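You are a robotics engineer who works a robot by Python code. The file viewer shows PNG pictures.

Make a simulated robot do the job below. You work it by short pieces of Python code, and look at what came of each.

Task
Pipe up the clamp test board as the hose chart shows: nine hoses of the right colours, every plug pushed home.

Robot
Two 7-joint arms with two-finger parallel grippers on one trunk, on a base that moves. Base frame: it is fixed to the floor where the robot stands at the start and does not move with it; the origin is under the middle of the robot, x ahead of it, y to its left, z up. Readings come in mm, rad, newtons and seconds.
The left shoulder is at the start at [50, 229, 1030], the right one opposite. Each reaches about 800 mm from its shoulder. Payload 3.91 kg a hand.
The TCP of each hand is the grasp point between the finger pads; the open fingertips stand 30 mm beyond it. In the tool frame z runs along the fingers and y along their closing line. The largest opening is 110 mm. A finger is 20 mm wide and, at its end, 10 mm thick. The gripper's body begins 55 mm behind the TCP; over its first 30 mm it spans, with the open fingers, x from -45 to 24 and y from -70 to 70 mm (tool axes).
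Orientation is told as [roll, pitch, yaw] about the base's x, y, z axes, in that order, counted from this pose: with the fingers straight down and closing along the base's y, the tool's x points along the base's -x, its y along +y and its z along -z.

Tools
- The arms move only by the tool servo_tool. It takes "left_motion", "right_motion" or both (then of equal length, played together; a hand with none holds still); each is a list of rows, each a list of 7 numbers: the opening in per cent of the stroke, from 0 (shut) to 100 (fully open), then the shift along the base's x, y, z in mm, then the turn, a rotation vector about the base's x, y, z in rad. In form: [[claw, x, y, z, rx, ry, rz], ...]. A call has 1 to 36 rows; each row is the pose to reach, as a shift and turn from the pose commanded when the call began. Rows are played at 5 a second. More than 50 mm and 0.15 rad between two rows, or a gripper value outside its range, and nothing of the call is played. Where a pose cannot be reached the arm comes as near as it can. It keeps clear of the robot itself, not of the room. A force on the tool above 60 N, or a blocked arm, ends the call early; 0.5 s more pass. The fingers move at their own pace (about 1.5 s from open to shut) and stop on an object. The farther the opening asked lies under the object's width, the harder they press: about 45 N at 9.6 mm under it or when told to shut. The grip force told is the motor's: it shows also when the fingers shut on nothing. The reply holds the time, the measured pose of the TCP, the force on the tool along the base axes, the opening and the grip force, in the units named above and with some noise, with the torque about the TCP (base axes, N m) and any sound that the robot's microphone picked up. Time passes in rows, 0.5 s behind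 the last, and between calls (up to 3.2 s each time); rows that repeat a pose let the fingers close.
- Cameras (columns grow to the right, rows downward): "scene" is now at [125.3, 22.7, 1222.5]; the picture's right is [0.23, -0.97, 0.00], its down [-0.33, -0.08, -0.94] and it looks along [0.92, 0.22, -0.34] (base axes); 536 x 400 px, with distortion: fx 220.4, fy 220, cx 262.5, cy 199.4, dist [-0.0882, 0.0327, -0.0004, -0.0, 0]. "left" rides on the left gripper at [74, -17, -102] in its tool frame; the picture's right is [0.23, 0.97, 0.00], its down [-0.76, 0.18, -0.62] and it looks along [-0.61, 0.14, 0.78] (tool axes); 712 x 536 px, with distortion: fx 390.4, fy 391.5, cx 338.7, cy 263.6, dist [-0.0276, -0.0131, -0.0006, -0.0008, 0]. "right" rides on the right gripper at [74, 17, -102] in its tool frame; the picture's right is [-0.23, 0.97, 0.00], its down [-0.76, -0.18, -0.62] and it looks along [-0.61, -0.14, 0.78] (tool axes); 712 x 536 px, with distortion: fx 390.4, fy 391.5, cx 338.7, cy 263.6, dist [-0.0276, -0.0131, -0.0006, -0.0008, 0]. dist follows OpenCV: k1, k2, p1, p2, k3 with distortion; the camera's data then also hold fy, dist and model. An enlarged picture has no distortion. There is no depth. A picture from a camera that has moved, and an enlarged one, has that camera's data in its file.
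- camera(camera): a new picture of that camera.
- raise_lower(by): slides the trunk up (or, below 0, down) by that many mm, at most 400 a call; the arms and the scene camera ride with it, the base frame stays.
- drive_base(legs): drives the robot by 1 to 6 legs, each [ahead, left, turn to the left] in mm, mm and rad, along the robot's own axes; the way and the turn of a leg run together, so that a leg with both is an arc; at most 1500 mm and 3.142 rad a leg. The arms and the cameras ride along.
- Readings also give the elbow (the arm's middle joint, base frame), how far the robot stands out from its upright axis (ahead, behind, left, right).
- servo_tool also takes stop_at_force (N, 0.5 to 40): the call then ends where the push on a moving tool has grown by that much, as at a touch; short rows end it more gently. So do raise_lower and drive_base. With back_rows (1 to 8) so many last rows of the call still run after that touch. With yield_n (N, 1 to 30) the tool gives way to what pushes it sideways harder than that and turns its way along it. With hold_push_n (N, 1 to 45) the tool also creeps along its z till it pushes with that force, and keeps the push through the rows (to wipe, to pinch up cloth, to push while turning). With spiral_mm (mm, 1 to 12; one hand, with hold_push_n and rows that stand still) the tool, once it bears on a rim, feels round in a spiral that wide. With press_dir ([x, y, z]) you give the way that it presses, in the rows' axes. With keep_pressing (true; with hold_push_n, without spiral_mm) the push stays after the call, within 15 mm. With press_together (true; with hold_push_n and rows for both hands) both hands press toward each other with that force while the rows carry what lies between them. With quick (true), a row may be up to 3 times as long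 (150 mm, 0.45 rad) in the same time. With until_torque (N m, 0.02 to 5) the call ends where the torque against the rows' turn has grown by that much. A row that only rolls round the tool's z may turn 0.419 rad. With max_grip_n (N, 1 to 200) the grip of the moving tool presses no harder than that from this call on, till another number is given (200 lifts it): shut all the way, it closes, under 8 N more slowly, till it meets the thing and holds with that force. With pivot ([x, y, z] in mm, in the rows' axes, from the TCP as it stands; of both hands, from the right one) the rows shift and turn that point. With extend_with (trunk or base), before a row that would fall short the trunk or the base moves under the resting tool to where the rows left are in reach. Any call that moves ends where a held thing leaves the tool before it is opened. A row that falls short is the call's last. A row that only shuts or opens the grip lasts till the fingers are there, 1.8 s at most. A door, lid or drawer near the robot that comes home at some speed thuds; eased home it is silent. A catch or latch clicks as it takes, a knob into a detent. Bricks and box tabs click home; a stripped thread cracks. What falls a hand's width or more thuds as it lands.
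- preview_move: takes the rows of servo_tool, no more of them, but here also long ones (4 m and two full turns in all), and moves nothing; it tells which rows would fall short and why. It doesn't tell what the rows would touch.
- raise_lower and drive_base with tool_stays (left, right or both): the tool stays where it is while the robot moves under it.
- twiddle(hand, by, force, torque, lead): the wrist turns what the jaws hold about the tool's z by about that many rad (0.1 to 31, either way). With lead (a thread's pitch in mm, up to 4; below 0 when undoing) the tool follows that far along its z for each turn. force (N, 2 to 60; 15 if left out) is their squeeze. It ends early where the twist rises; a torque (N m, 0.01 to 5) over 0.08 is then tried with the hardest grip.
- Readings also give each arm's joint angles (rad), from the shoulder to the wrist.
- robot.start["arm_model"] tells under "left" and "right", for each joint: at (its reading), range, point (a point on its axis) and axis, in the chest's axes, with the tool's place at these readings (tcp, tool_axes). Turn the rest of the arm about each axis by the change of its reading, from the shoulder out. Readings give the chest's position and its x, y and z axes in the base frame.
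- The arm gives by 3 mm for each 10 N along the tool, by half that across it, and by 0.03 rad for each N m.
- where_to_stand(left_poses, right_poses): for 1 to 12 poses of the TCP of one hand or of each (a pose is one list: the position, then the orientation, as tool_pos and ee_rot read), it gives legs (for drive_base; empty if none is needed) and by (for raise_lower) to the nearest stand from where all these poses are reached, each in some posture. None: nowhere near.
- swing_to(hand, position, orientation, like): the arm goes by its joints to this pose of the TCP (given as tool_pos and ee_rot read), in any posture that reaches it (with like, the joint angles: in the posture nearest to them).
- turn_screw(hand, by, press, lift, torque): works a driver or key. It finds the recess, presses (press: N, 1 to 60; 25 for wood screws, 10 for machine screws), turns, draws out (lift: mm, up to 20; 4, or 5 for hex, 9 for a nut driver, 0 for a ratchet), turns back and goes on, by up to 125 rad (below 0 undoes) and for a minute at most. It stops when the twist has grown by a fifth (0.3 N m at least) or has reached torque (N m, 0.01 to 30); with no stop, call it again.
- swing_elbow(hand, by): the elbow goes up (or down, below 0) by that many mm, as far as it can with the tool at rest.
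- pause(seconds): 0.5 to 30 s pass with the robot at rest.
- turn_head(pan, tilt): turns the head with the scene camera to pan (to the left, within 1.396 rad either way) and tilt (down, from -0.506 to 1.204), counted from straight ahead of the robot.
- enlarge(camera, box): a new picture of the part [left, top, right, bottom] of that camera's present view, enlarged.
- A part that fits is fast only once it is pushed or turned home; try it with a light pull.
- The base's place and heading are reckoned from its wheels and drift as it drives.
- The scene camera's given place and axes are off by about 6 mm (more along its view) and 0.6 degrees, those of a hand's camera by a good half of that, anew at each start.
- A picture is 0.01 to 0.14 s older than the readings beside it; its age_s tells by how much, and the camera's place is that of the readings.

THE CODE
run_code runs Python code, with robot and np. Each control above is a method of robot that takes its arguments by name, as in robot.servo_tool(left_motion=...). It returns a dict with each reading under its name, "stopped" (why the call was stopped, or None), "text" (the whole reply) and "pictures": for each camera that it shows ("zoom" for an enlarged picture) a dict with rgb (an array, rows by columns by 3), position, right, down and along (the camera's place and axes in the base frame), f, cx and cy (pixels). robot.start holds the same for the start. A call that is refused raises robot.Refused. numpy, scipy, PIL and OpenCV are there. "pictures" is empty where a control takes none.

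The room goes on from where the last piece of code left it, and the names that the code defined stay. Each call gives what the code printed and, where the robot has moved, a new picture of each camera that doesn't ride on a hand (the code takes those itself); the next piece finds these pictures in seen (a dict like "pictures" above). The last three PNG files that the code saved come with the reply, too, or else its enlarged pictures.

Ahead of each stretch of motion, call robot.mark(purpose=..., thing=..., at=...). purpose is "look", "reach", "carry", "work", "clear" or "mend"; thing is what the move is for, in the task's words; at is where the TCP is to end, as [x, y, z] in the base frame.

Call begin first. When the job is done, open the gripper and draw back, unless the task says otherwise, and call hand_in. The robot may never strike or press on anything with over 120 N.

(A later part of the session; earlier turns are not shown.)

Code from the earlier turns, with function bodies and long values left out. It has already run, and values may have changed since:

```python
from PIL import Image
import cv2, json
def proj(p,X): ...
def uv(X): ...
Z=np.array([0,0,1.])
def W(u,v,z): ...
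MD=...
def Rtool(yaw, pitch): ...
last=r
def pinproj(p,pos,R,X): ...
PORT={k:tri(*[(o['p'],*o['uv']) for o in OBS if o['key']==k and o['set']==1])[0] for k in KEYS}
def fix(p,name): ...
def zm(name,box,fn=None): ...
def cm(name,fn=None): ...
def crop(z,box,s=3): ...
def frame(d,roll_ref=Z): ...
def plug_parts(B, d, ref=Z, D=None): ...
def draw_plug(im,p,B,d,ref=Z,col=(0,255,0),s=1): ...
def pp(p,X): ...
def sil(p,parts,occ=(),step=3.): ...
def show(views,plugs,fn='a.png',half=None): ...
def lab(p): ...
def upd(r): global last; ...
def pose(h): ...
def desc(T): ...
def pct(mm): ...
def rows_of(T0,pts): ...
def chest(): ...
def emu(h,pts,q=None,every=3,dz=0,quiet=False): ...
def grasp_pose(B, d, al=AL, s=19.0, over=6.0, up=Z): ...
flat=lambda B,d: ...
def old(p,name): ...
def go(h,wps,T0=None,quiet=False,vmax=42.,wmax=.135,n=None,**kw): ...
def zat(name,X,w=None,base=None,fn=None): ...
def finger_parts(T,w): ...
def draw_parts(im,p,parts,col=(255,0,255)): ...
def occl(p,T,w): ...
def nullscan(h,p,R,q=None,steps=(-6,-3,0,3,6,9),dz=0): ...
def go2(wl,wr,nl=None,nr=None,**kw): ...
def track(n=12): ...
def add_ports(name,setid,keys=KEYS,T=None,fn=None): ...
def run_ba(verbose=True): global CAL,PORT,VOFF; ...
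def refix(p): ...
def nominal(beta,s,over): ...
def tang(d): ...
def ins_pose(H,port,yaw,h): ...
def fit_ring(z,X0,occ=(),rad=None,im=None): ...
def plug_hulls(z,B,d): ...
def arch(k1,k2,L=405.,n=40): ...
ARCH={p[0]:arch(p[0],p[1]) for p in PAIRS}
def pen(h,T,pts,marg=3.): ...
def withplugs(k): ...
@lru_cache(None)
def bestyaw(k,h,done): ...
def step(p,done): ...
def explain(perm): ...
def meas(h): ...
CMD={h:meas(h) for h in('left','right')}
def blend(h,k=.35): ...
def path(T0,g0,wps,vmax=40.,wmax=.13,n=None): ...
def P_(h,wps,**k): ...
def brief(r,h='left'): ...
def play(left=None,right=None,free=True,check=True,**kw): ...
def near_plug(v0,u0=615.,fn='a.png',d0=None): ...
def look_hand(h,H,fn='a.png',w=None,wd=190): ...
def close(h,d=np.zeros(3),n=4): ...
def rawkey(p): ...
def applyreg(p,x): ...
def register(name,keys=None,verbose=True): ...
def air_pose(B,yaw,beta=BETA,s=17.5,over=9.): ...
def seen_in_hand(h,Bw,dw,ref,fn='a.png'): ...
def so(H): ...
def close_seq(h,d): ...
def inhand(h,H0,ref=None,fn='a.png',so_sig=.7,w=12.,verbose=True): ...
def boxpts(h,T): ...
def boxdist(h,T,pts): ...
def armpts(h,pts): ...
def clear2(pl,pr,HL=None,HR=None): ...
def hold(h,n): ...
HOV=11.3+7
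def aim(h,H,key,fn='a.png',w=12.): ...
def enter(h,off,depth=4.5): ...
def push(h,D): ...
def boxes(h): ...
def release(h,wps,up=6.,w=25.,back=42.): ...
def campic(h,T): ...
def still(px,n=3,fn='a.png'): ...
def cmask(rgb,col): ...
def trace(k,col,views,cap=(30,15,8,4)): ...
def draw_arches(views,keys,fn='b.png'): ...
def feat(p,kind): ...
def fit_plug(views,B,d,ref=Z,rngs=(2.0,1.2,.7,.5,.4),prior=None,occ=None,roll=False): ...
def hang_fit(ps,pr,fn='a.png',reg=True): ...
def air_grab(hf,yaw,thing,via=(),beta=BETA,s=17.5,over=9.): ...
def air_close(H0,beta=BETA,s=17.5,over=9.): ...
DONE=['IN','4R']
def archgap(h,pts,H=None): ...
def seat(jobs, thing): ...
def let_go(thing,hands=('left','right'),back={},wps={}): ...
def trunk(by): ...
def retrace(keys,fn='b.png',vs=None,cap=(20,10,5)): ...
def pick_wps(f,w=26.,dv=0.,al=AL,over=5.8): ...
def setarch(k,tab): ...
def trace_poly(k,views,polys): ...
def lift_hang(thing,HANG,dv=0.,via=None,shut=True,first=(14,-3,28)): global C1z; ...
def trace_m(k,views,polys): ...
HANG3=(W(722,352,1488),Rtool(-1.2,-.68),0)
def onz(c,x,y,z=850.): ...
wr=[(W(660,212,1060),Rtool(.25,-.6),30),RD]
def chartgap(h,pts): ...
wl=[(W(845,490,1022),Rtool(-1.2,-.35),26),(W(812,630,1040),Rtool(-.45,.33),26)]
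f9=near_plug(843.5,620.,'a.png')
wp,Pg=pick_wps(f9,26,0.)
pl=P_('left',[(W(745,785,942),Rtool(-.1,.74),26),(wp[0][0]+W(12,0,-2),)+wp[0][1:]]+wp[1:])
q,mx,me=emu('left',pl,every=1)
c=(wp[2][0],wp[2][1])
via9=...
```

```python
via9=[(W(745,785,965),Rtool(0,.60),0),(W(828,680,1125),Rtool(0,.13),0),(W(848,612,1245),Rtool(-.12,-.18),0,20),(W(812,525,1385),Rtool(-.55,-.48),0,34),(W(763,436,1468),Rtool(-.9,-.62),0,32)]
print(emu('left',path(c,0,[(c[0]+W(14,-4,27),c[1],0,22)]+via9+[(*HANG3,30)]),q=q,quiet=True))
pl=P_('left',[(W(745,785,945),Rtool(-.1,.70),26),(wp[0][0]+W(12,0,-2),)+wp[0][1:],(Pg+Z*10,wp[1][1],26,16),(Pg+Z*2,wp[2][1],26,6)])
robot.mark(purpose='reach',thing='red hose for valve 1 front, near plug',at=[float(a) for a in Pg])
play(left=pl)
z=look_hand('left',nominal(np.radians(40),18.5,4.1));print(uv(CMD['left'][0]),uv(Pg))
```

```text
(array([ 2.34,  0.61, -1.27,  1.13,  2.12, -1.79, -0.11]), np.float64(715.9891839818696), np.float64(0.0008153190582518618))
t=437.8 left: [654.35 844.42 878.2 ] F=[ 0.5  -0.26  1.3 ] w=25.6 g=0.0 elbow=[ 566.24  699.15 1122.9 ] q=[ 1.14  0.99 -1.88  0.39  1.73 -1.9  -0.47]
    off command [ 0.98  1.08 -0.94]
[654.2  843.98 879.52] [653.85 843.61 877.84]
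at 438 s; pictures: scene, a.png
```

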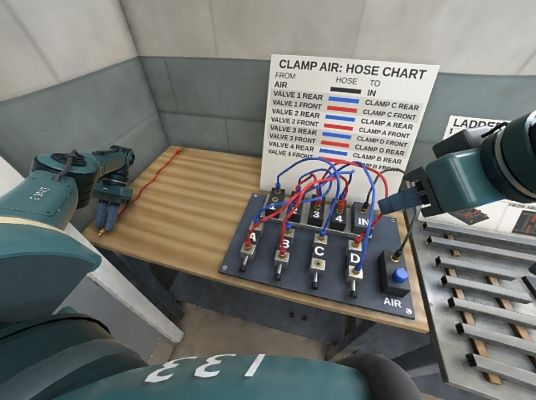

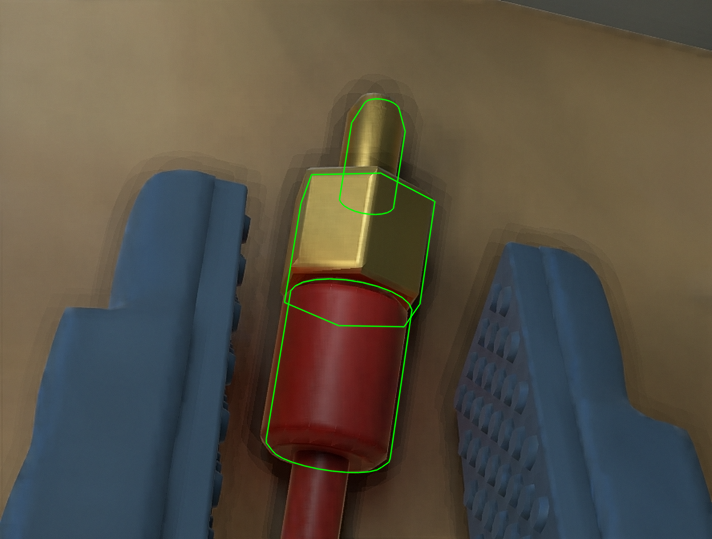

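```python
play(left=close('left',W(-.3,-.4,-.9)),check=False)
m=meas('left');C1z=uv(m[0]+m[1]@np.array([-10,0,30.]))[2];print('C1z',C1z)
if 11<last['left_gripper_width']<14:
    lift_hang('red hose for valve 1 front',HANG3,via=via9,shut=False,first=(14,-4,27))
```

```text
t=438.7 left: [653.64 843.35 878.1 ] F=[1.09 1.19 3.1 ] w=11.8 g=45.3 elbow=[ 567.24  695.69 1124.8 ] q=[ 1.14  1.   -1.88  0.41  1.73 -1.9  -0.46]
    off command [-0.11  0.11  0.27]
C1z 852.038042820815
0 [655.42 843.41 883.93] elbow [ 566.89  700.2  1128.25] [ 1.16  1.   -1.88  0.41  1.72 -1.91 -0.46] err 0.000
7 [ 798.41  726.21 1049.77] elbow [ 564.01  716.4  1225.69] [ 1.7   1.09 -1.73  0.93  1.66 -1.93  0.04] err 0.000
14 [ 844.89  637.84 1199.49] elbow [ 562.5   708.35 1275.38] [ 1.97  1.04 -1.59  1.16  1.61 -1.89  0.24] err 0.000
21 [ 817.58  536.53 1370.13] elbow [ 560.17  684.95 1331.67] [ 2.21  0.92 -1.4   1.23  1.71 -1.89  0.1 ] err 0.000
28 [ 734.5   378.48 1485.51] elbow [ 575.12  614.15 1386.91] [ 2.3   0.63 -1.18  1.12  2.   -1.86 -0.07] err 0.000
30 [ 722.  352. 1488.] elbow [ 579.67  603.41 1388.6 ] [ 2.28  0.59 -1.16  1.13  2.04 -1.84 -0.08] err 0.000
elbow max 717.216352499232 0.0008204749534273374
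t=445.4 left: [ 721.36  351.56 1486.5 ] F=[-0.19 -0.38 -0.2 ] w=11.8 g=45.4 elbow=[ 582.77  602.61 1382.5 ] q=[ 2.27  0.59 -1.12  1.13  2.02 -1.84 -0.07]
    off command [ 0.01 -0.16 -1.08]
[ 766.61  237.32 1141.62] [343.52 145.79] [376.06 308.78]
at 469 s; pictures: scene, b.png, a.png
```

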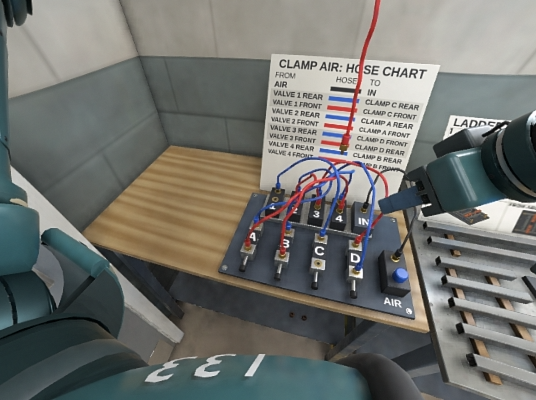

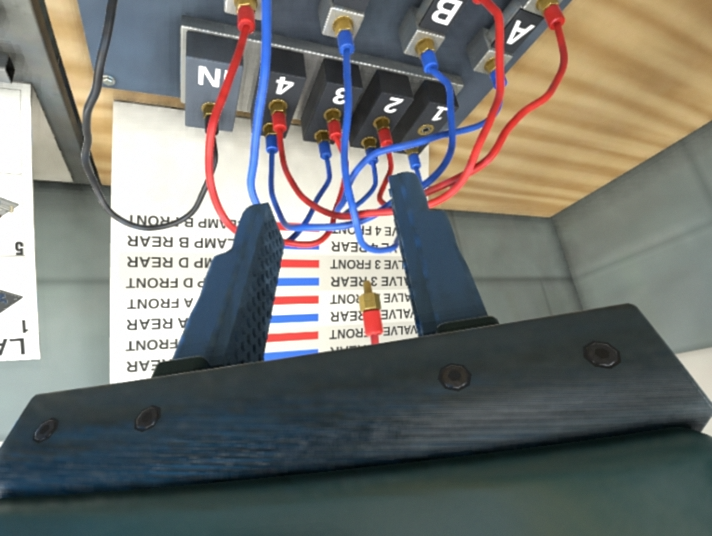

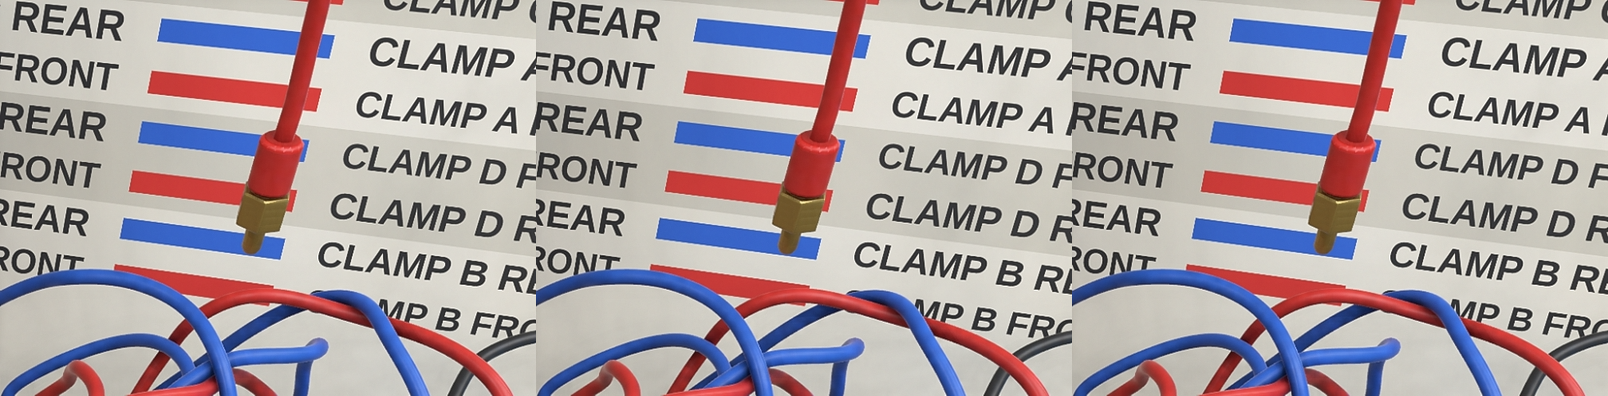

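```python
hf=hang_fit((343.3,145.4),(371,309),'b.png')
import types
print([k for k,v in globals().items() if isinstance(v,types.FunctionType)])
zs=zm('scene',[235,135,395,285],'a.png');zr=zm('right',[230,0,590,270],'c.png')
```

```text
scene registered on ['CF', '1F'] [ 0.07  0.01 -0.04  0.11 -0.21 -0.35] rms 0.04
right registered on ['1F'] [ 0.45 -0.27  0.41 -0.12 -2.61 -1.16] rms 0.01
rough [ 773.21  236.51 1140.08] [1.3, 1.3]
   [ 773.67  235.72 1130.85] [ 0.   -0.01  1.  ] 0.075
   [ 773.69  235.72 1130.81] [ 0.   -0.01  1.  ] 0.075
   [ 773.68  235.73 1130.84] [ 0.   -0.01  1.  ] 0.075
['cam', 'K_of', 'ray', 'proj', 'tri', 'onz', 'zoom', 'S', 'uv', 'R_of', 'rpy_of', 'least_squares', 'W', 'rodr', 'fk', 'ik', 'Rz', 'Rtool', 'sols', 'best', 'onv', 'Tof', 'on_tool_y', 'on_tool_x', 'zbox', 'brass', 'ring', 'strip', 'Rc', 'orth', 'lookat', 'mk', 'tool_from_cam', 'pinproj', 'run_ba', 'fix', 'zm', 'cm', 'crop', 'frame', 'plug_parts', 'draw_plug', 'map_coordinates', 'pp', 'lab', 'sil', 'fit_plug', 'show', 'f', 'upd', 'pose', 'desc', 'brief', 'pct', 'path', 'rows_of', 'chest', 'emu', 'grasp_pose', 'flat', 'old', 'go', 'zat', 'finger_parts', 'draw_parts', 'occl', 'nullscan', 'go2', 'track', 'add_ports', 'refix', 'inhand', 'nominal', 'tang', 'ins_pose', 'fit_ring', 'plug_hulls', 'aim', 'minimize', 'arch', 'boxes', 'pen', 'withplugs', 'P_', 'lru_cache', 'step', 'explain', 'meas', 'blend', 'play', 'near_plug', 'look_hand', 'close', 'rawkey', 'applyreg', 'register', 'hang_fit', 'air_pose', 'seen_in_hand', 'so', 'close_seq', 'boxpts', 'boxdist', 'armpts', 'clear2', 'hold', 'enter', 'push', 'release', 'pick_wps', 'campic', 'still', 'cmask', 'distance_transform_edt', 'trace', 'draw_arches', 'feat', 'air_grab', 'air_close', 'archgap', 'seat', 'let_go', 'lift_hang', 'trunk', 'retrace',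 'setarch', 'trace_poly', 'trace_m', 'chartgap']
at 469 s; pictures: b.png, a.png, c.png
```

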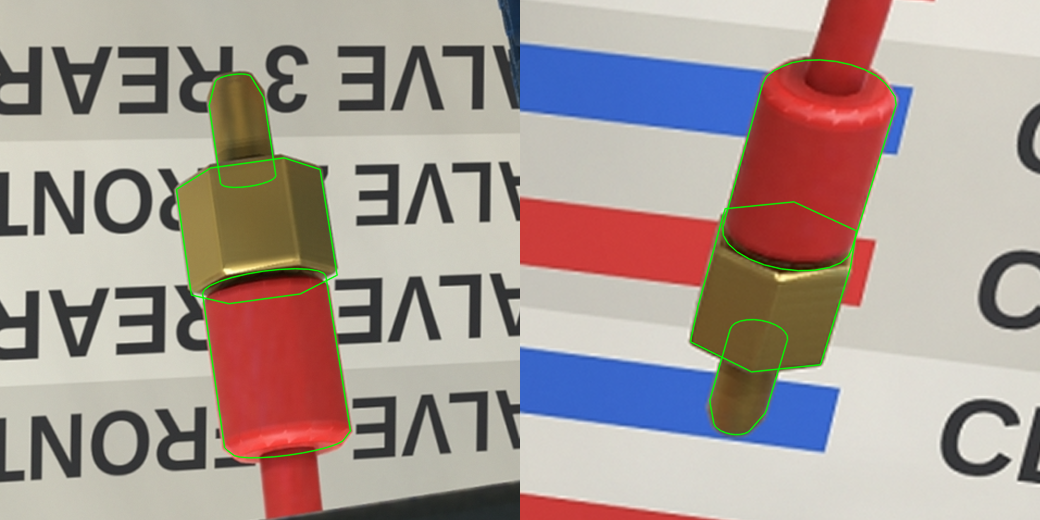

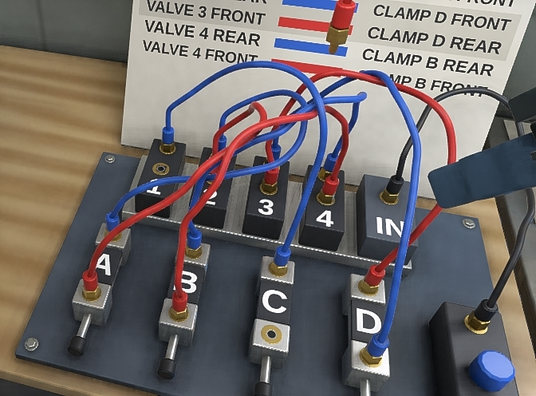

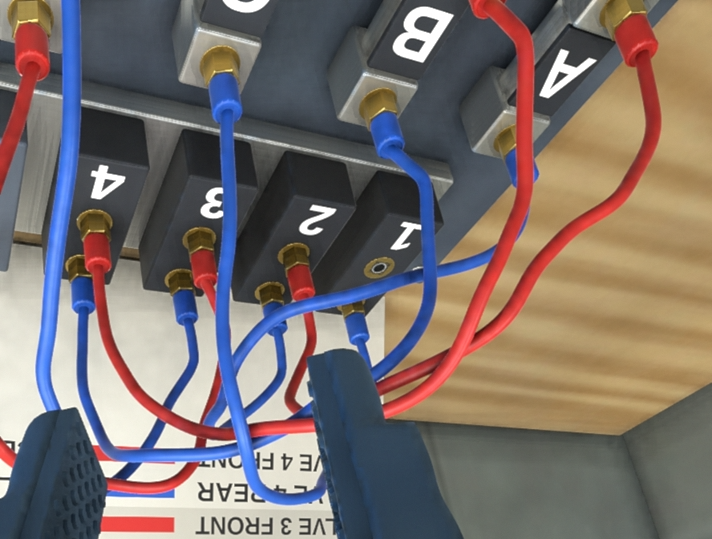

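```python
def polyd(P,Q):
    Q=np.array(Q,float);A=Q[:-1];B=Q[1:];d=B-A;t=np.clip(((P[:,None]-A)*d).sum(2)/(d*d).sum(1),0,1);return np.linalg.norm(P[:,None]-A-t[...,None]*d,axis=2).min(1)
Qs=[(168,128),(175,112),(195,90),(220,73),(245,65),(270,64),(295,73),(312,90),(322,115),(323,145),(316,180),(303,210),(290,238),(286,248)]
Qr=[(360,340),(368,365),(362,420),(345,465),(325,488),(305,499),(275,497),(252,480),(240,440),(232,400),(224,340),(225,270),(230,200),(228,150),(226,120)]
for x,y in Qs:
    d=zs['along']+(x-zs['cx'])/zs['f']*zs['right']+(y-zs['cy'])/zs['f']*zs['down'];ts=np.arange(380,760,1.);X=zs['position']+ts[:,None]*d
    e=polyd(pp(zr,X),Qr);loc=[i for i in range(1,len(ts)-1) if e[i]<=e[i-1] and e[i]<=e[i+1] and e[i]<12]
    print((x,y),[(uv(X[i]).round().tolist(),round(float(e[i]),1)) for i in loc])
```

```text
(168, 128) [([860.0, 373.0, 943.0], 0.2)]
(175, 112) [([852.0, 365.0, 974.0], 0.2)]
(195, 90) [([842.0, 344.0, 1015.0], 0.2)]
(220, 73) [([832.0, 321.0, 1046.0], 0.4), ([975.0, 332.0, 946.0], 0.2)]
(245, 65) [([823.0, 299.0, 1064.0], 0.0), ([906.0, 301.0, 1009.0], 0.2)]
(270, 64) [([825.0, 278.0, 1068.0], 0.1), ([839.0, 277.0, 1059.0], 0.1)]
(295, 73) [([795.0, 257.0, 1082.0], 2.1)]
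(312, 90) [([746.0, 246.0, 1103.0], 0.0), ([784.0, 241.0, 1076.0], 0.3)]
(322, 115) [([711.0, 239.0, 1108.0], 0.6), ([767.0, 231.0, 1065.0], 0.5)]
(323, 145) [([756.0, 225.0, 1043.0], 0.2)]
(316, 180) [([679.0, 235.0, 1077.0], 8.5), ([746.0, 223.0, 1013.0], 0.3)]
(303, 210) [([739.0, 227.0, 980.0], 0.0)]
(290, 238) [([736.0, 231.0, 943.0], 0.0)]
(286, 248) [([735.0, 232.0, 929.0], 0.2)]
at 469 s; pictures: none, as the robot has not moved
```

```python
tab=np.array([(863,374,938),(852,365,974),(842,344,1015),(832,321,1046),(823,299,1064),(815,278,1075),(797,257,1082),(784,241,1076),(767,231,1065),(756,225,1043),(746,223,1013),(739,227,980),(736,231,943),(736,233,922)],float)
s_=np.r_[0,np.cumsum(np.linalg.norm(np.diff(tab,axis=0),axis=1))];ARCH['1R']=np.array([W(*[np.interp(t,s_,tab[:,i]) for i in range(3)]) for t in np.linspace(0,s_[-1],41)])
HR0=air_grab(hf,.3,'red hose for clamp C front, hanging plug')
```

```text
gap [246, 221, 188, 163, 144, 131, 126, 126] | left elbow v max 601
t=471.0 right: [ 757.96  231.29 1165.9 ] F=[0.61 0.4  0.6 ] w=34.4 g=0.1 elbow=[ 538.7   -76.96 1302.2 ] q=[ 1.89  0.26 -1.57  1.69 -1.76  1.27 -2.14]
    off command [-0.07  1.01 -2.04]
right no ports
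by map   [ 6.14 -1.49 36.67] 35.1
by image [ 7.56 -0.45 37.3 ] 35.1 0.060
s,over (15.399972782455261, 9.75671677453668) y -0.9720718540388149
at 471 s; pictures: scene, a.png
```

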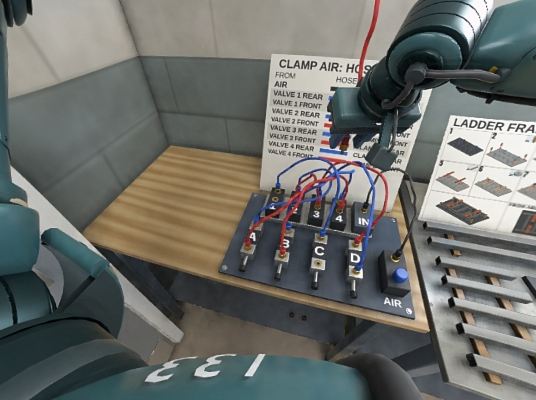

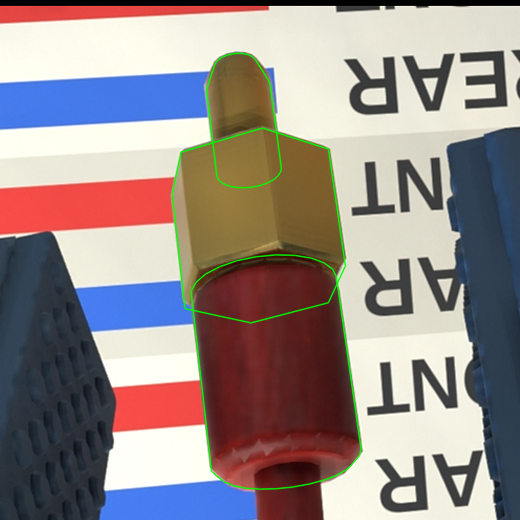

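```python
HR=air_close(HR0)
HL=inhand('left',nominal(np.radians(40),19,5.4),None,'b.png')
for yaw in (0,.1,.2,.3,.4):
    Pr,Rr_=ins_pose(HR,PORT['CF'],yaw,HOV)
    print('yaw',yaw);archgap('right',[(Pr,Rr_,0),(Pr-Z*14,Rr_,0)])
for yaw in (-1.3,-1.45,-1.6,-1.7):
    Pl,Rl_=ins_pose(HL,PORT['1F'],yaw,HOV)
    print('yaw',yaw);archgap('left',[(Pl,Rl_,0),(Pl-Z*14,Rl_,0)])
```

```text
t=472.3 right: [ 759.03  230.9  1168.4 ] F=[-0.43  0.7   0.1 ] w=12.9 g=45.2 elbow=[ 537.14  -77.67 1302.2 ] q=[ 1.89  0.26 -1.57  1.68 -1.76  1.27 -2.14]
    off command [ 0.71 -0.34  0.01]
right in hand [ 8.95  0.36 39.81] ang 35.3 s,over [18.96  9.81] (prior [17.51  9.76] ) res [0.05 0.04 0.09]
left in hand [ 6.25 -0.08 40.83] ang 40.1 s,over [18.76  5.45] (prior [19.   5.4] ) res [0.04 0.05 0.05]
yaw 0
right arch gap (min,row,end) {'IN': (130, 0, 130), '4R': (84, 1, 84), '4F': (27, 1, 27), '3F': (83, 1, 83), '3R': (46, 1, 46), '2R': (88, 0, 90), '2F': (43, 0, 49), '1R': (60, 0, 60)} rows 2
yaw 0.1
right arch gap (min,row,end) {'IN': (127, 0, 127), '4R': (85, 1, 85), '4F': (33, 1, 33), '3F': (82, 1, 82), '3R': (41, 1, 41), '2R': (94, 0, 96), '2F': (48, 0, 54), '1R': (59, 0, 59)} rows 2
yaw 0.2
right arch gap (min,row,end) {'IN': (124, 0, 124), '4R': (87, 1, 87), '4F': (38, 1, 38), '3F': (82, 1, 82), '3R': (37, 1, 37), '2R': (100, 0, 101), '2F': (52, 0, 59), '1R': (58, 0, 58)} rows 2
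yaw 0.3
right arch gap (min,row,end) {'IN': (122, 0, 123), '4R': (88, 1, 88), '4F': (44, 1, 44), '3F': (80, 1, 80), '3R': (34, 1, 34), '2R': (105, 0, 107), '2F': (57, 0, 64), '1R': (56, 0, 56)} rows 2
yaw 0.4
right arch gap (min,row,end) {'IN': (121, 0, 121), '4R': (90, 1, 90), '4F': (49, 1, 49), '3F': (75, 1, 75), '3R': (30, 1, 30), '2R': (109, 0, 111), '2F': (62, 0, 69), '1R': (53, 0, 54)} rows 2
yaw -1.3
left arch gap (min,row,end) {'IN': (233, 0, 233), '4R': (72, 1, 72), '4F': (102, 0, 104), '3F': (106, 0, 107), '3R': (116, 1, 116), '2R': (39, 1, 39), '2F': (49, 0, 49), '1R': (4, 0, 8)} rows 2
yaw -1.45
left arch gap (min,row,end) {'IN': (237, 0, 237), '4R': (79, 0, 80), '4F': (111, 0, 112), '3F': (109, 0, 110), '3R': (115, 1, 115), '2R': (47, 1, 47), '2F': (51, 0, 51), '1R': (4, 0, 7)} rows 2
yaw -1.6
left arch gap (min,row,end) {'IN': (236, 0, 236), '4R': (80, 0, 81), '4F': (120, 0, 121), '3F': (110, 0, 111), '3R': (111, 1, 111), '2R': (51, 0, 51), '2F': (51, 0, 51), '1R': (3, 0, 6)} rows 2
yaw -1.7
left arch gap (min,row,end) {'IN': (233, 0, 233), '4R': (81, 0, 82), '4F': (126, 0, 127), '3F': (109, 0, 110), '3R': (109, 1, 109), '2R': (49, 0, 49), '2F': (51, 0, 51), '1R': (2, 0, 5)} rows 2
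at 472 s; pictures: scene, a.png, b.png
```

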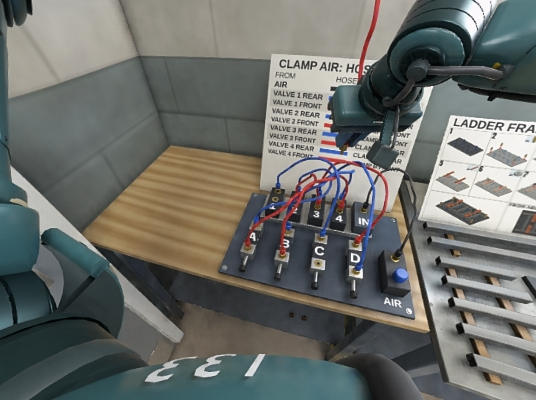

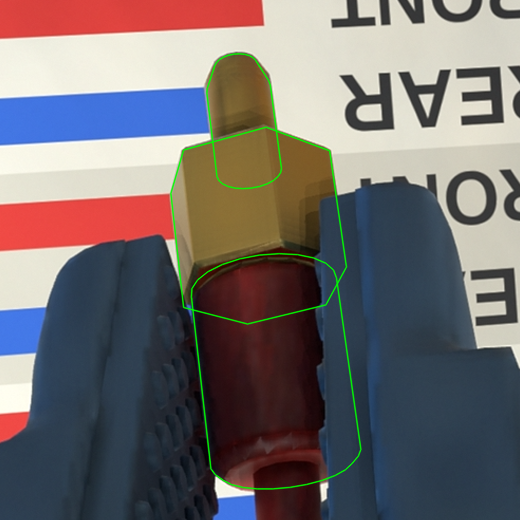

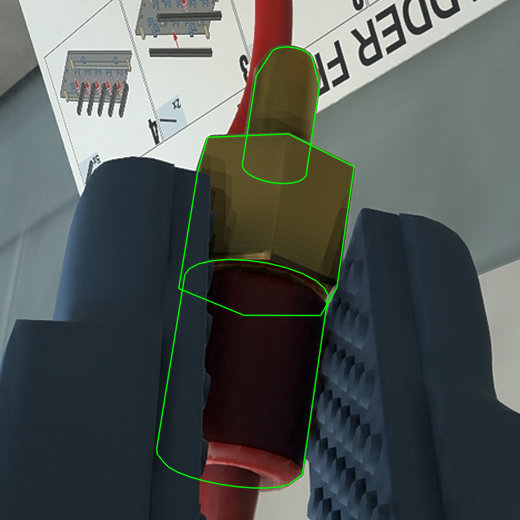

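```python
Pl,Rl_=ins_pose(HL,PORT['1F'],-1.55,HOV);Pr,Rr_=ins_pose(HR,PORT['CF'],.22,HOV)
pl=P_('left',[(W(795,392,1345),Rtool(-1.48,-.66),0,38),(Pl+W(-10,16,190),Rl_,0,40),(Pl+W(-7,8,55),Rl_,0,36),(Pl+W(-1,0,12),Rl_,0,22),(Pl,Rl_,0,10)])
pr=hold('right',3)+P_('right',[(Pr+W(32,-3,195),Rr_,0,24),(Pr+W(4,-2,110),Rr_,0,24),(Pr+Z*15,Rr_,0,22),(Pr,Rr_,0,10)])
print(len(pl),len(pr),uv(Pl),uv(Pr))
clear2(pl,pr,HL,HR);print(emu('left',pl));print(emu('right',pr));archgap('left',pl);archgap('right',pr);chartgap('left',pl)
```

```text
18 18 [827.92 395.07 963.21] [647.89 229.96 949.63]
gap [124, 126, 127, 125, 130, 137, 145, 155, 167, 177, 180, 175, 172, 170, 169, 169, 170, 170] | left elbow v max 703
span [330, 311, 284, 259, 240, 230, 226, 223, 224, 227, 226, 222, 219, 217, 216, 216, 217, 217]
0 [ 728.36  355.25 1479.13] elbow [ 584.83  604.88 1379.57] [ 2.24  0.6  -1.12  1.14  2.02 -1.84 -0.11] err 0.001
3 [ 780.11  382.71 1391.8 ] elbow [ 604.09  633.   1321.48] [ 2.02  0.72 -1.12  1.21  2.04 -1.79 -0.4 ] err 0.000
6 [ 806.34  401.4  1279.46] elbow [ 601.61  669.11 1256.51] [ 1.77  0.88 -1.13  1.38  2.04 -1.65 -0.61] err 0.000
9 [ 817.78  411.06 1156.96] elbow [ 583.62  697.02 1201.88] [ 1.5   1.   -1.16  1.51  2.02 -1.44 -0.81] err 0.000
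12 [ 820.07  405.45 1042.24] elbow [ 574.    702.61 1162.95] [ 1.28  1.02 -1.23  1.55  1.97 -1.22 -0.94] err 0.000
15 [827.2  395.07 972.28] elbow [ 579.21  690.15 1137.34] [ 1.17  0.96 -1.27  1.47  1.94 -1.1  -1.03] err 0.000
17 [827.92 395.07 963.21] elbow [ 579.43  688.7  1133.93] [ 1.16  0.95 -1.27  1.46  1.93 -1.09 -1.05] err 0.000
(array([ 1.16,  0.95, -1.27,  1.46,  1.93, -1.09, -1.05]), np.float64(703.2602668776078), np.float64(0.0005150890650498419))
0 [ 758.24  231.09 1168.58] elbow [ 538.26  -77.53 1303.07] [ 1.89  0.26 -1.57  1.68 -1.76  1.27 -2.14] err 0.000
3 [ 749.8   230.56 1168.35] elbow [ 536.45  -80.41 1304.66] [ 1.9   0.27 -1.57  1.72 -1.76  1.28 -2.11] err 0.000
6 [ 685.86  227.05 1149.34] elbow [ 527.9   -94.12 1310.29] [ 1.92  0.32 -1.58  1.99 -1.82  1.34 -1.83] err 0.000
9 [ 656.44  227.54 1088.98] elbow [ 536.22  -93.69 1286.68] [ 1.85  0.31 -1.68  2.13 -1.98  1.33 -1.64] err 0.000
12 [ 649.3   228.94 1014.71] elbow [ 548.63  -85.88 1245.39] [ 1.71  0.28 -1.82  2.15 -2.21  1.29 -1.53] err 0.000
15 [647.89 229.96 958.24] elbow [ 554.33  -78.38 1209.81] [ 1.6   0.25 -1.93  2.11 -2.38  1.25 -1.47] err 0.000
17 [647.89 229.96 949.63] elbow [ 554.75  -77.31 1204.23] [ 1.59  0.24 -1.95  2.1  -2.4   1.25 -1.46] err 0.000
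(array([ 1.59,  0.24, -1.95,  2.1 , -2.4 ,  1.25, -1.46]), np.float64(-77.31257726392028), np.float64(0.0003606532892076404))
left arch gap (min,row,end) {'IN': (236, 15, 236), '4R': (77, 14, 79), '4F': (116, 15, 117), '3F': (110, 16, 110), '3R': (112, 17, 112), '2R': (52, 17, 52), '2F': (51, 16, 51), '1R': (2, 15, 4)} rows 18
right arch gap (min,row,end) {'IN': (116, 0, 124), '4R': (61, 0, 87), '4F': (43, 17, 43), '3F': (67, 0, 82), '3R': (45, 17, 45), '2R': (82, 10, 101), '2F': (48, 14, 53), '1R': (57, 15, 57)} rows 18
chart gap [None, None, None, None, None, None, 224, 204, 185, 168, 152, 137, 123, 111, 91, 82, 79, 78]
at 472 s; pictures: none, as the robot has not moved
```

```python
robot.mark(purpose='carry',thing='red hose, valve 1 front to clamp C front',at=[float(a) for a in Pl])
play(left=pl,right=pr)
offL,_=aim('left',HL,'1F','a.png');offR,_=aim('right',HR,'CF','b.png')
zm('scene',[215,140,415,320],'c.png')
```

```text
t=476.2 left: [826.51 395.4  962.9 ] F=[-0.06  0.19  0.1 ] w=11.8 g=45.3 elbow=[ 576.36  689.16 1133.7 ] q=[ 1.15  0.95 -1.26  1.46  1.92 -1.09 -1.04]
    off command [-1.38  0.47  0.85]
t=476.2 right: [650.11 228.16 950.2 ] F=[-0.03  0.1  -0.4 ] w=12.8 g=45.0 elbow=[ 554.02  -81.21 1205.6 ] q=[ 1.58  0.25 -1.95  2.1  -2.4   1.24 -1.47]
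    off command [ 1.21 -1.18  0.7 ]
1F: ring depth 170.0 map depth 170.6 (fit 0.025, 110 pts); map off ray [ 1.8   0.8  -0.94]; port - tip [-0.62 -1.12 -6.68]; lean [-0.03 -0.14]
CF: ring depth 162.8 map depth 162.8 (fit 0.032, 120 pts); map off ray [0.1  0.87 0.24]; port - tip [-0.99  0.18 -7.85]; lean [ 0.42 -0.85]
at 476 s; pictures: scene, a.png, b.png, c.png
```

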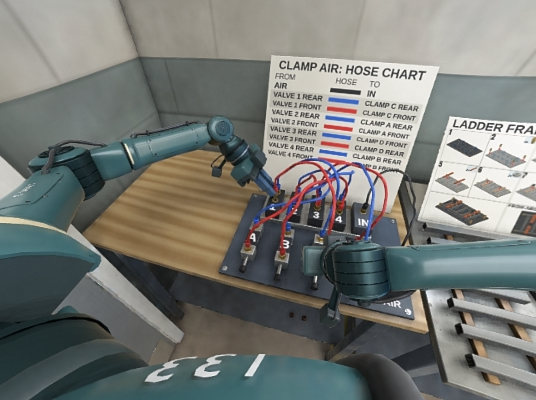

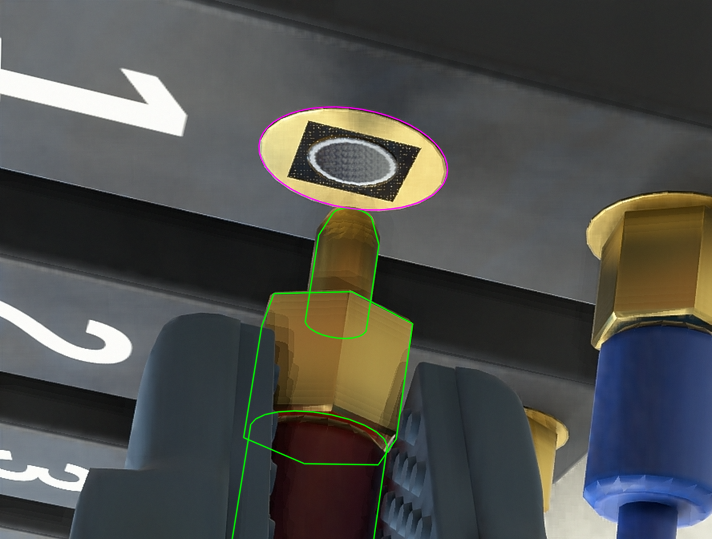

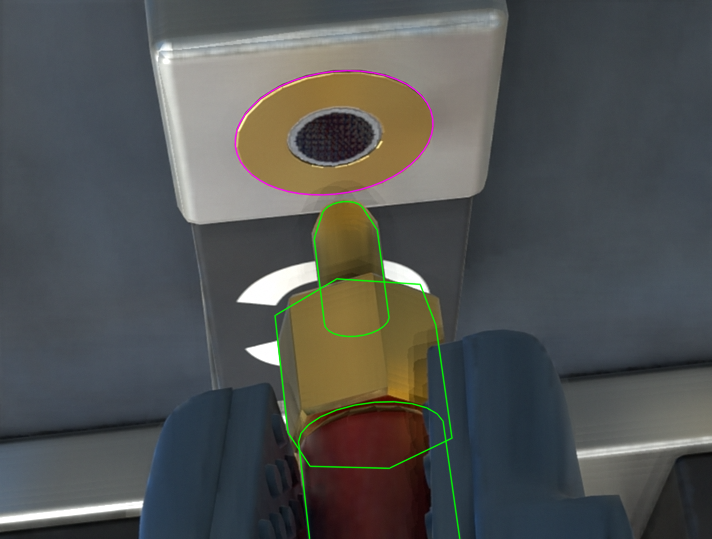

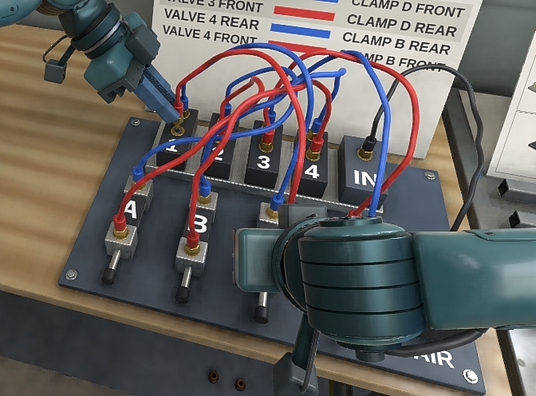

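```python
for h in ('left','right'): print(h,uv(meas(h)[0]-CMD[h][0]))
offL,_=aim('left',HL,'1F',None);offR,_=aim('right',HR,'CF',None)
lag={h:(meas(h)[0]-CMD[h][0])*np.array([1,1,0]) for h in CMD};print({h:uv(v) for h,v in lag.items()})
seat({'left':(HL,'1F',offL+.4*lag['left']),'right':(HR,'CF',offR+.6*lag['right'])},'red hose plugs into valve 1 front and clamp C front')
```

```text
left [-0.9   0.31  0.55]
right [ 0.78 -0.77  0.45]
1F: ring depth 170.0 map depth 170.6 (fit 0.025, 110 pts); map off ray [ 1.8   0.8  -0.94]; port - tip [-0.62 -1.12 -6.68]; lean [-0.03 -0.14]
CF: ring depth 162.8 map depth 162.8 (fit 0.029, 120 pts); map off ray [0.1  0.87 0.24]; port - tip [-1.    0.18 -7.84]; lean [ 0.42 -0.85]
{'left': array([-0.9 ,  0.31,  0.  ]), 'right': array([ 0.78, -0.77,  0.  ])}
t=477.7 left: [826.65 394.3  954.3 ] F=[0.14 0.88 3.3 ] w=11.8 g=45.1 elbow=[ 580.11  688.57 1133.6 ] q=[ 1.15  0.95 -1.3   1.46  1.94 -1.06 -1.06]
t=477.7 right: [649.05 229.5  937.9 ] F=[ 0.35 -0.1   4.5 ] w=12.8 g=44.9 elbow=[ 557.64  -74.48 1197.6 ] q=[ 1.56  0.24 -1.97  2.08 -2.44  1.24 -1.45]
1F: ring depth 164.5 map depth 165.2 (fit 0.016, 103 pts); map off ray [ 0.9  0.5 -0.7]; port - tip [-0.03  0.12  2.65]; lean [-0.07 -0.02]
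CF: ring depth 157.1 map depth 156.9 (fit 0.024, 94 pts); map off ray [0.2  0.91 0.43]; port - tip [-0.35 -0.14  3.57]; lean [ 0.2  -0.73]
t=479.2 left: [825.88 395.73 945.6 ] F=[-1.61  2.42 12.  ] w=11.8 g=44.8 elbow=[ 579.78  689.3  1129.5 ] q=[ 1.13  0.94 -1.29  1.44  1.94 -1.04 -1.09]
    ['heard: snap']
1F: ring depth 161.1 map depth 162.2 (fit 0.022, 59 pts); map off ray [ 1.42  0.48 -0.6 ]; port - tip [-0.09 -0.15 10.82]; lean [-0.17  0.55]
t=480.8 right: [646.   228.21 931.  ] F=[-1.85 -3.74 20.3 ] w=12.8 g=45.0 elbow=[ 554.55  -74.   1191.3 ] q=[ 1.54  0.23 -1.98  2.07 -2.48  1.24 -1.44]
    ['heard: snap']
CF: ring depth 154.1 map depth 154.7 (fit 0.027, 64 pts); map off ray [0.2  0.78 0.46]; port - tip [ 0.43 -0.21 10.22]; lean [-0.54 -0.79]
at 481 s; pictures: scene, a.png, b.png
```

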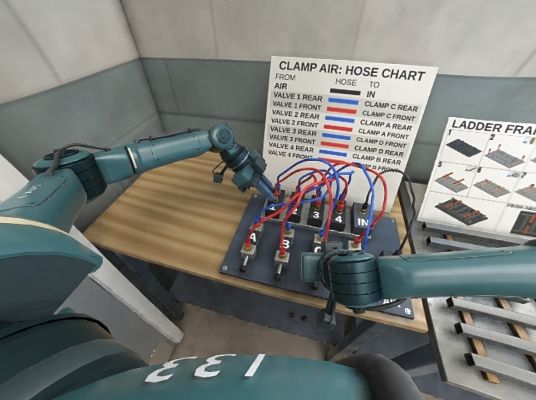

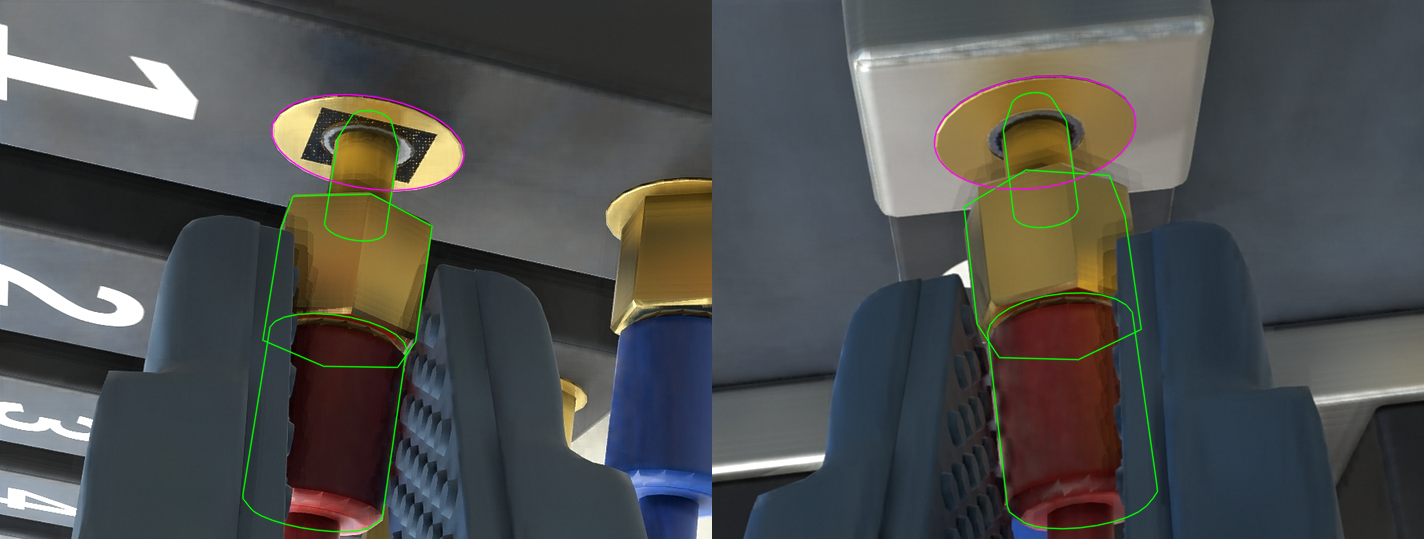

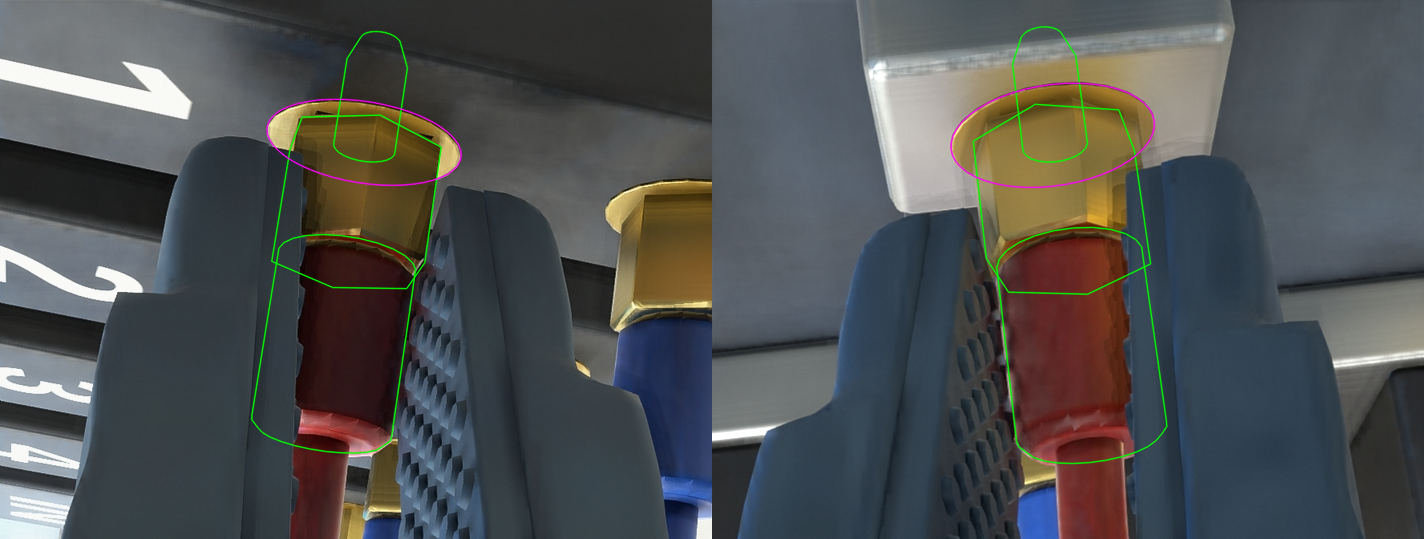

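```python
def sheet(cam_,keys,fn,w_mm=46):
    base=cm(cam_);ims=[]
    for k in keys:
        X=PORT[k]+Z*10;d=(X-base['position'])@base['along']
        if d<30: continue
        px=proj(base,X)
        Hh,Ww=base['rgb'].shape[:2]
        if not(12<px[0]<Ww-12 and 12<px[1]<Hh-12): continue
        try: z=zat(cam_,X,max(30,w_mm*base['f']/d*1.35),base)
        except Exception as e: print(k,e);continue
        p=pp(z,X[None])[0];s=w_mm/2*z['f']/((X-z['position'])@z['along'])
        im=Image.fromarray(z['rgb']).crop((int(p[0]-s),int(p[1]-s),int(p[0]+s),int(p[1]+s))).resize((240,240),Image.LANCZOS)
        im=np.array(im if cam_=='scene' else im.rotate(180));cv2.putText(im,k,(4,22),0,.8,(0,255,0),2);ims.append(im)
    while len(ims)%6: ims.append(np.zeros((240,240,3),np.uint8))
    Image.fromarray(np.vstack([np.hstack(ims[i:i+6]) for i in range(0,len(ims),6)])).save(fn)
sheet('left',list(PORT),'a.png');sheet('right',list(PORT),'b.png')
```

```text
at 481 s; pictures: a.png, b.png
```

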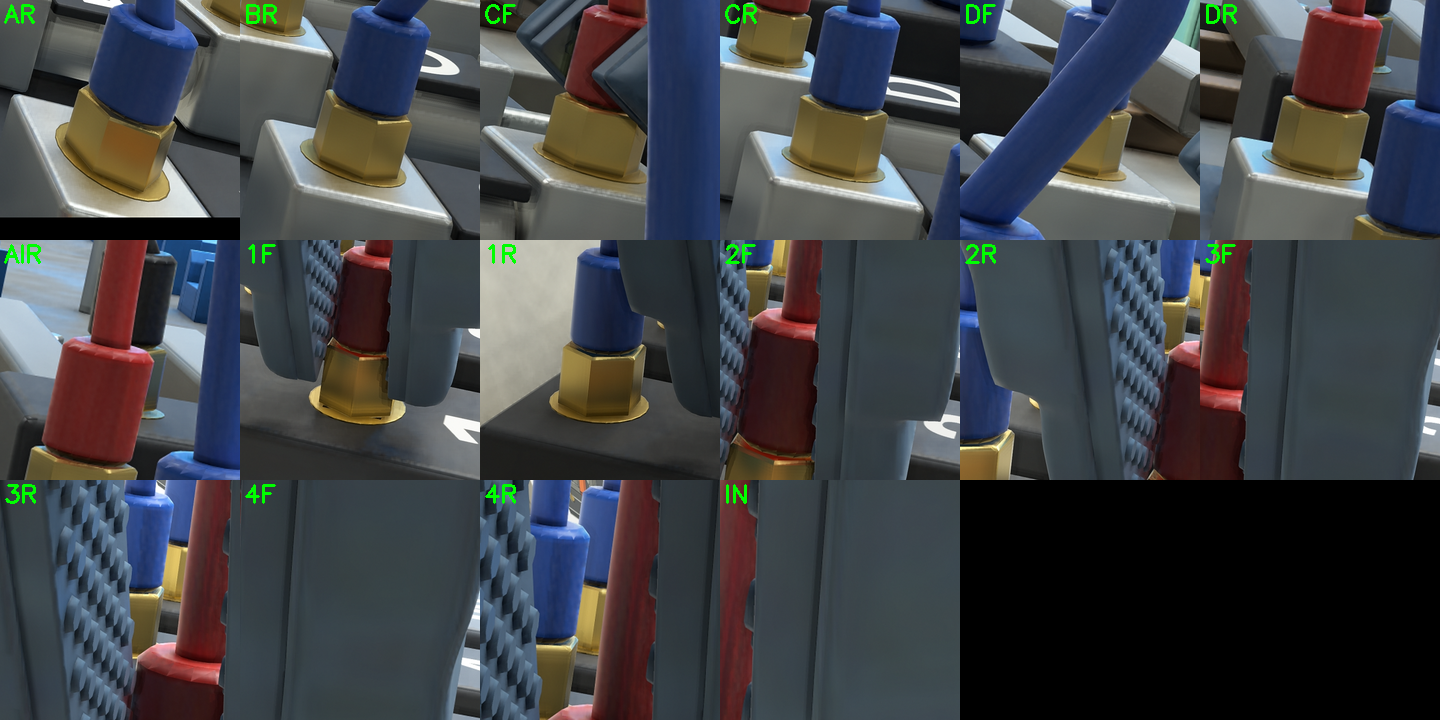

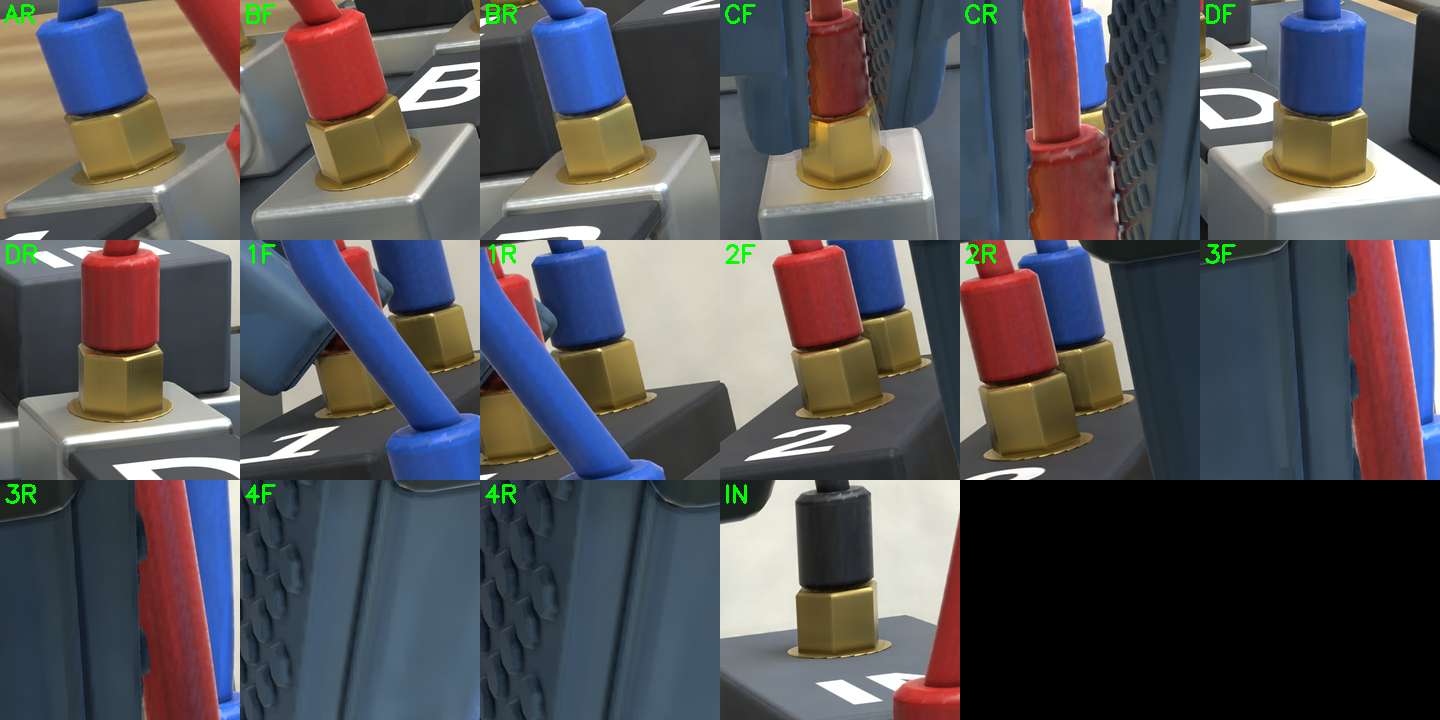

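```python
wl=[(W(805,500,1015),Rtool(-1.6,-.66),40),(W(770,580,1060),Rtool(-1.65,-.6),70)]
wr=[(W(580,190,1030),Rtool(.3,-.6),40),(W(545,70,1100),Rtool(.5,-.55),70)]
pl=release('left',wl,up=8);pr=release('right',wr,up=10)
clear2(pl,pr);archgap('right',pr);archgap('left',pl);print(emu('left',pl));print(emu('right',pr))
```

```text
gap [168, 168, 168, 172, 187, 219, 273, 328, 386, 442, 479, 492] | left elbow v max 765
right arch gap (min,row,end) {'IN': (123, 0, 144), '4R': (87, 0, 267), '4F': (38, 0, 243), '3F': (81, 0, 194), '3R': (33, 0, 169), '2R': (102, 1, 271), '2F': (61, 3, 248), '1R': (57, 0, 232)} rows 12
left arch gap (min,row,end) {'IN': (236, 0, 426), '4R': (79, 1, 244), '4F': (117, 1, 257), '3F': (110, 0, 306), '3R': (111, 0, 316), '2R': (47, 0, 183), '2F': (50, 0, 195), '1R': (8, 3, 205)} rows 11
0 [826.46 394.24 943.42] elbow [ 577.93  684.7  1130.42] [ 1.13  0.94 -1.3   1.43  1.94 -1.05 -1.09] err 0.000
3 [826.44 396.9  951.62] elbow [ 576.98  687.12 1133.84] [ 1.14  0.95 -1.29  1.44  1.94 -1.06 -1.08] err 0.000
6 [ 814.27  471.08 1002.21] elbow [ 546.74  723.88 1161.33] [ 1.2   1.12 -1.24  1.48  2.02 -1.24 -1.17] err 0.000
9 [ 775.05  570.44 1054.17] elbow [ 494.63  761.98 1191.03] [ 1.26  1.34 -1.19  1.51  2.08 -1.47 -1.31] err 0.000
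10 [ 770.  580. 1060.] elbow [ 488.89  765.04 1193.79] [ 1.27  1.37 -1.19  1.52  2.09 -1.5  -1.32] err 0.001
(array([ 1.27,  1.37, -1.19,  1.52,  2.09, -1.5 , -1.32]), np.float64(765.0432658694077), np.float64(0.000539620461553393))
0 [648.36 229.39 930.04] elbow [ 552.75  -75.25 1192.36] [ 1.54  0.23 -1.98  2.06 -2.46  1.22 -1.45] err 0.000
3 [645.16 229.19 937.83] elbow [ 552.54  -76.45 1197.11] [ 1.55  0.24 -1.97  2.08 -2.44  1.24 -1.45] err 0.000
6 [ 592.73  204.12 1010.82] elbow [ 534.04 -111.63 1246.2 ] [ 1.71  0.37 -1.86  2.37 -2.27  1.33 -1.46] err 0.000
9 [ 550.44  112.87 1084.15] elbow [ 424.55 -220.61 1275.18] [ 1.88  0.86 -1.69  2.51 -1.82  1.2  -2.04] err 0.075
11 [ 545.   70. 1100.] elbow [ 364.88 -255.17 1239.4 ] [ 1.74  1.1  -1.47  2.51 -1.66  1.26 -2.37] err 0.072
(array([ 1.74,  1.1 , -1.47,  2.51, -1.66,  1.26, -2.37]), np.float64(-75.24784462989857), np.float64(0.07763970881008031))
at 481 s; pictures: none, as the robot has not moved
```

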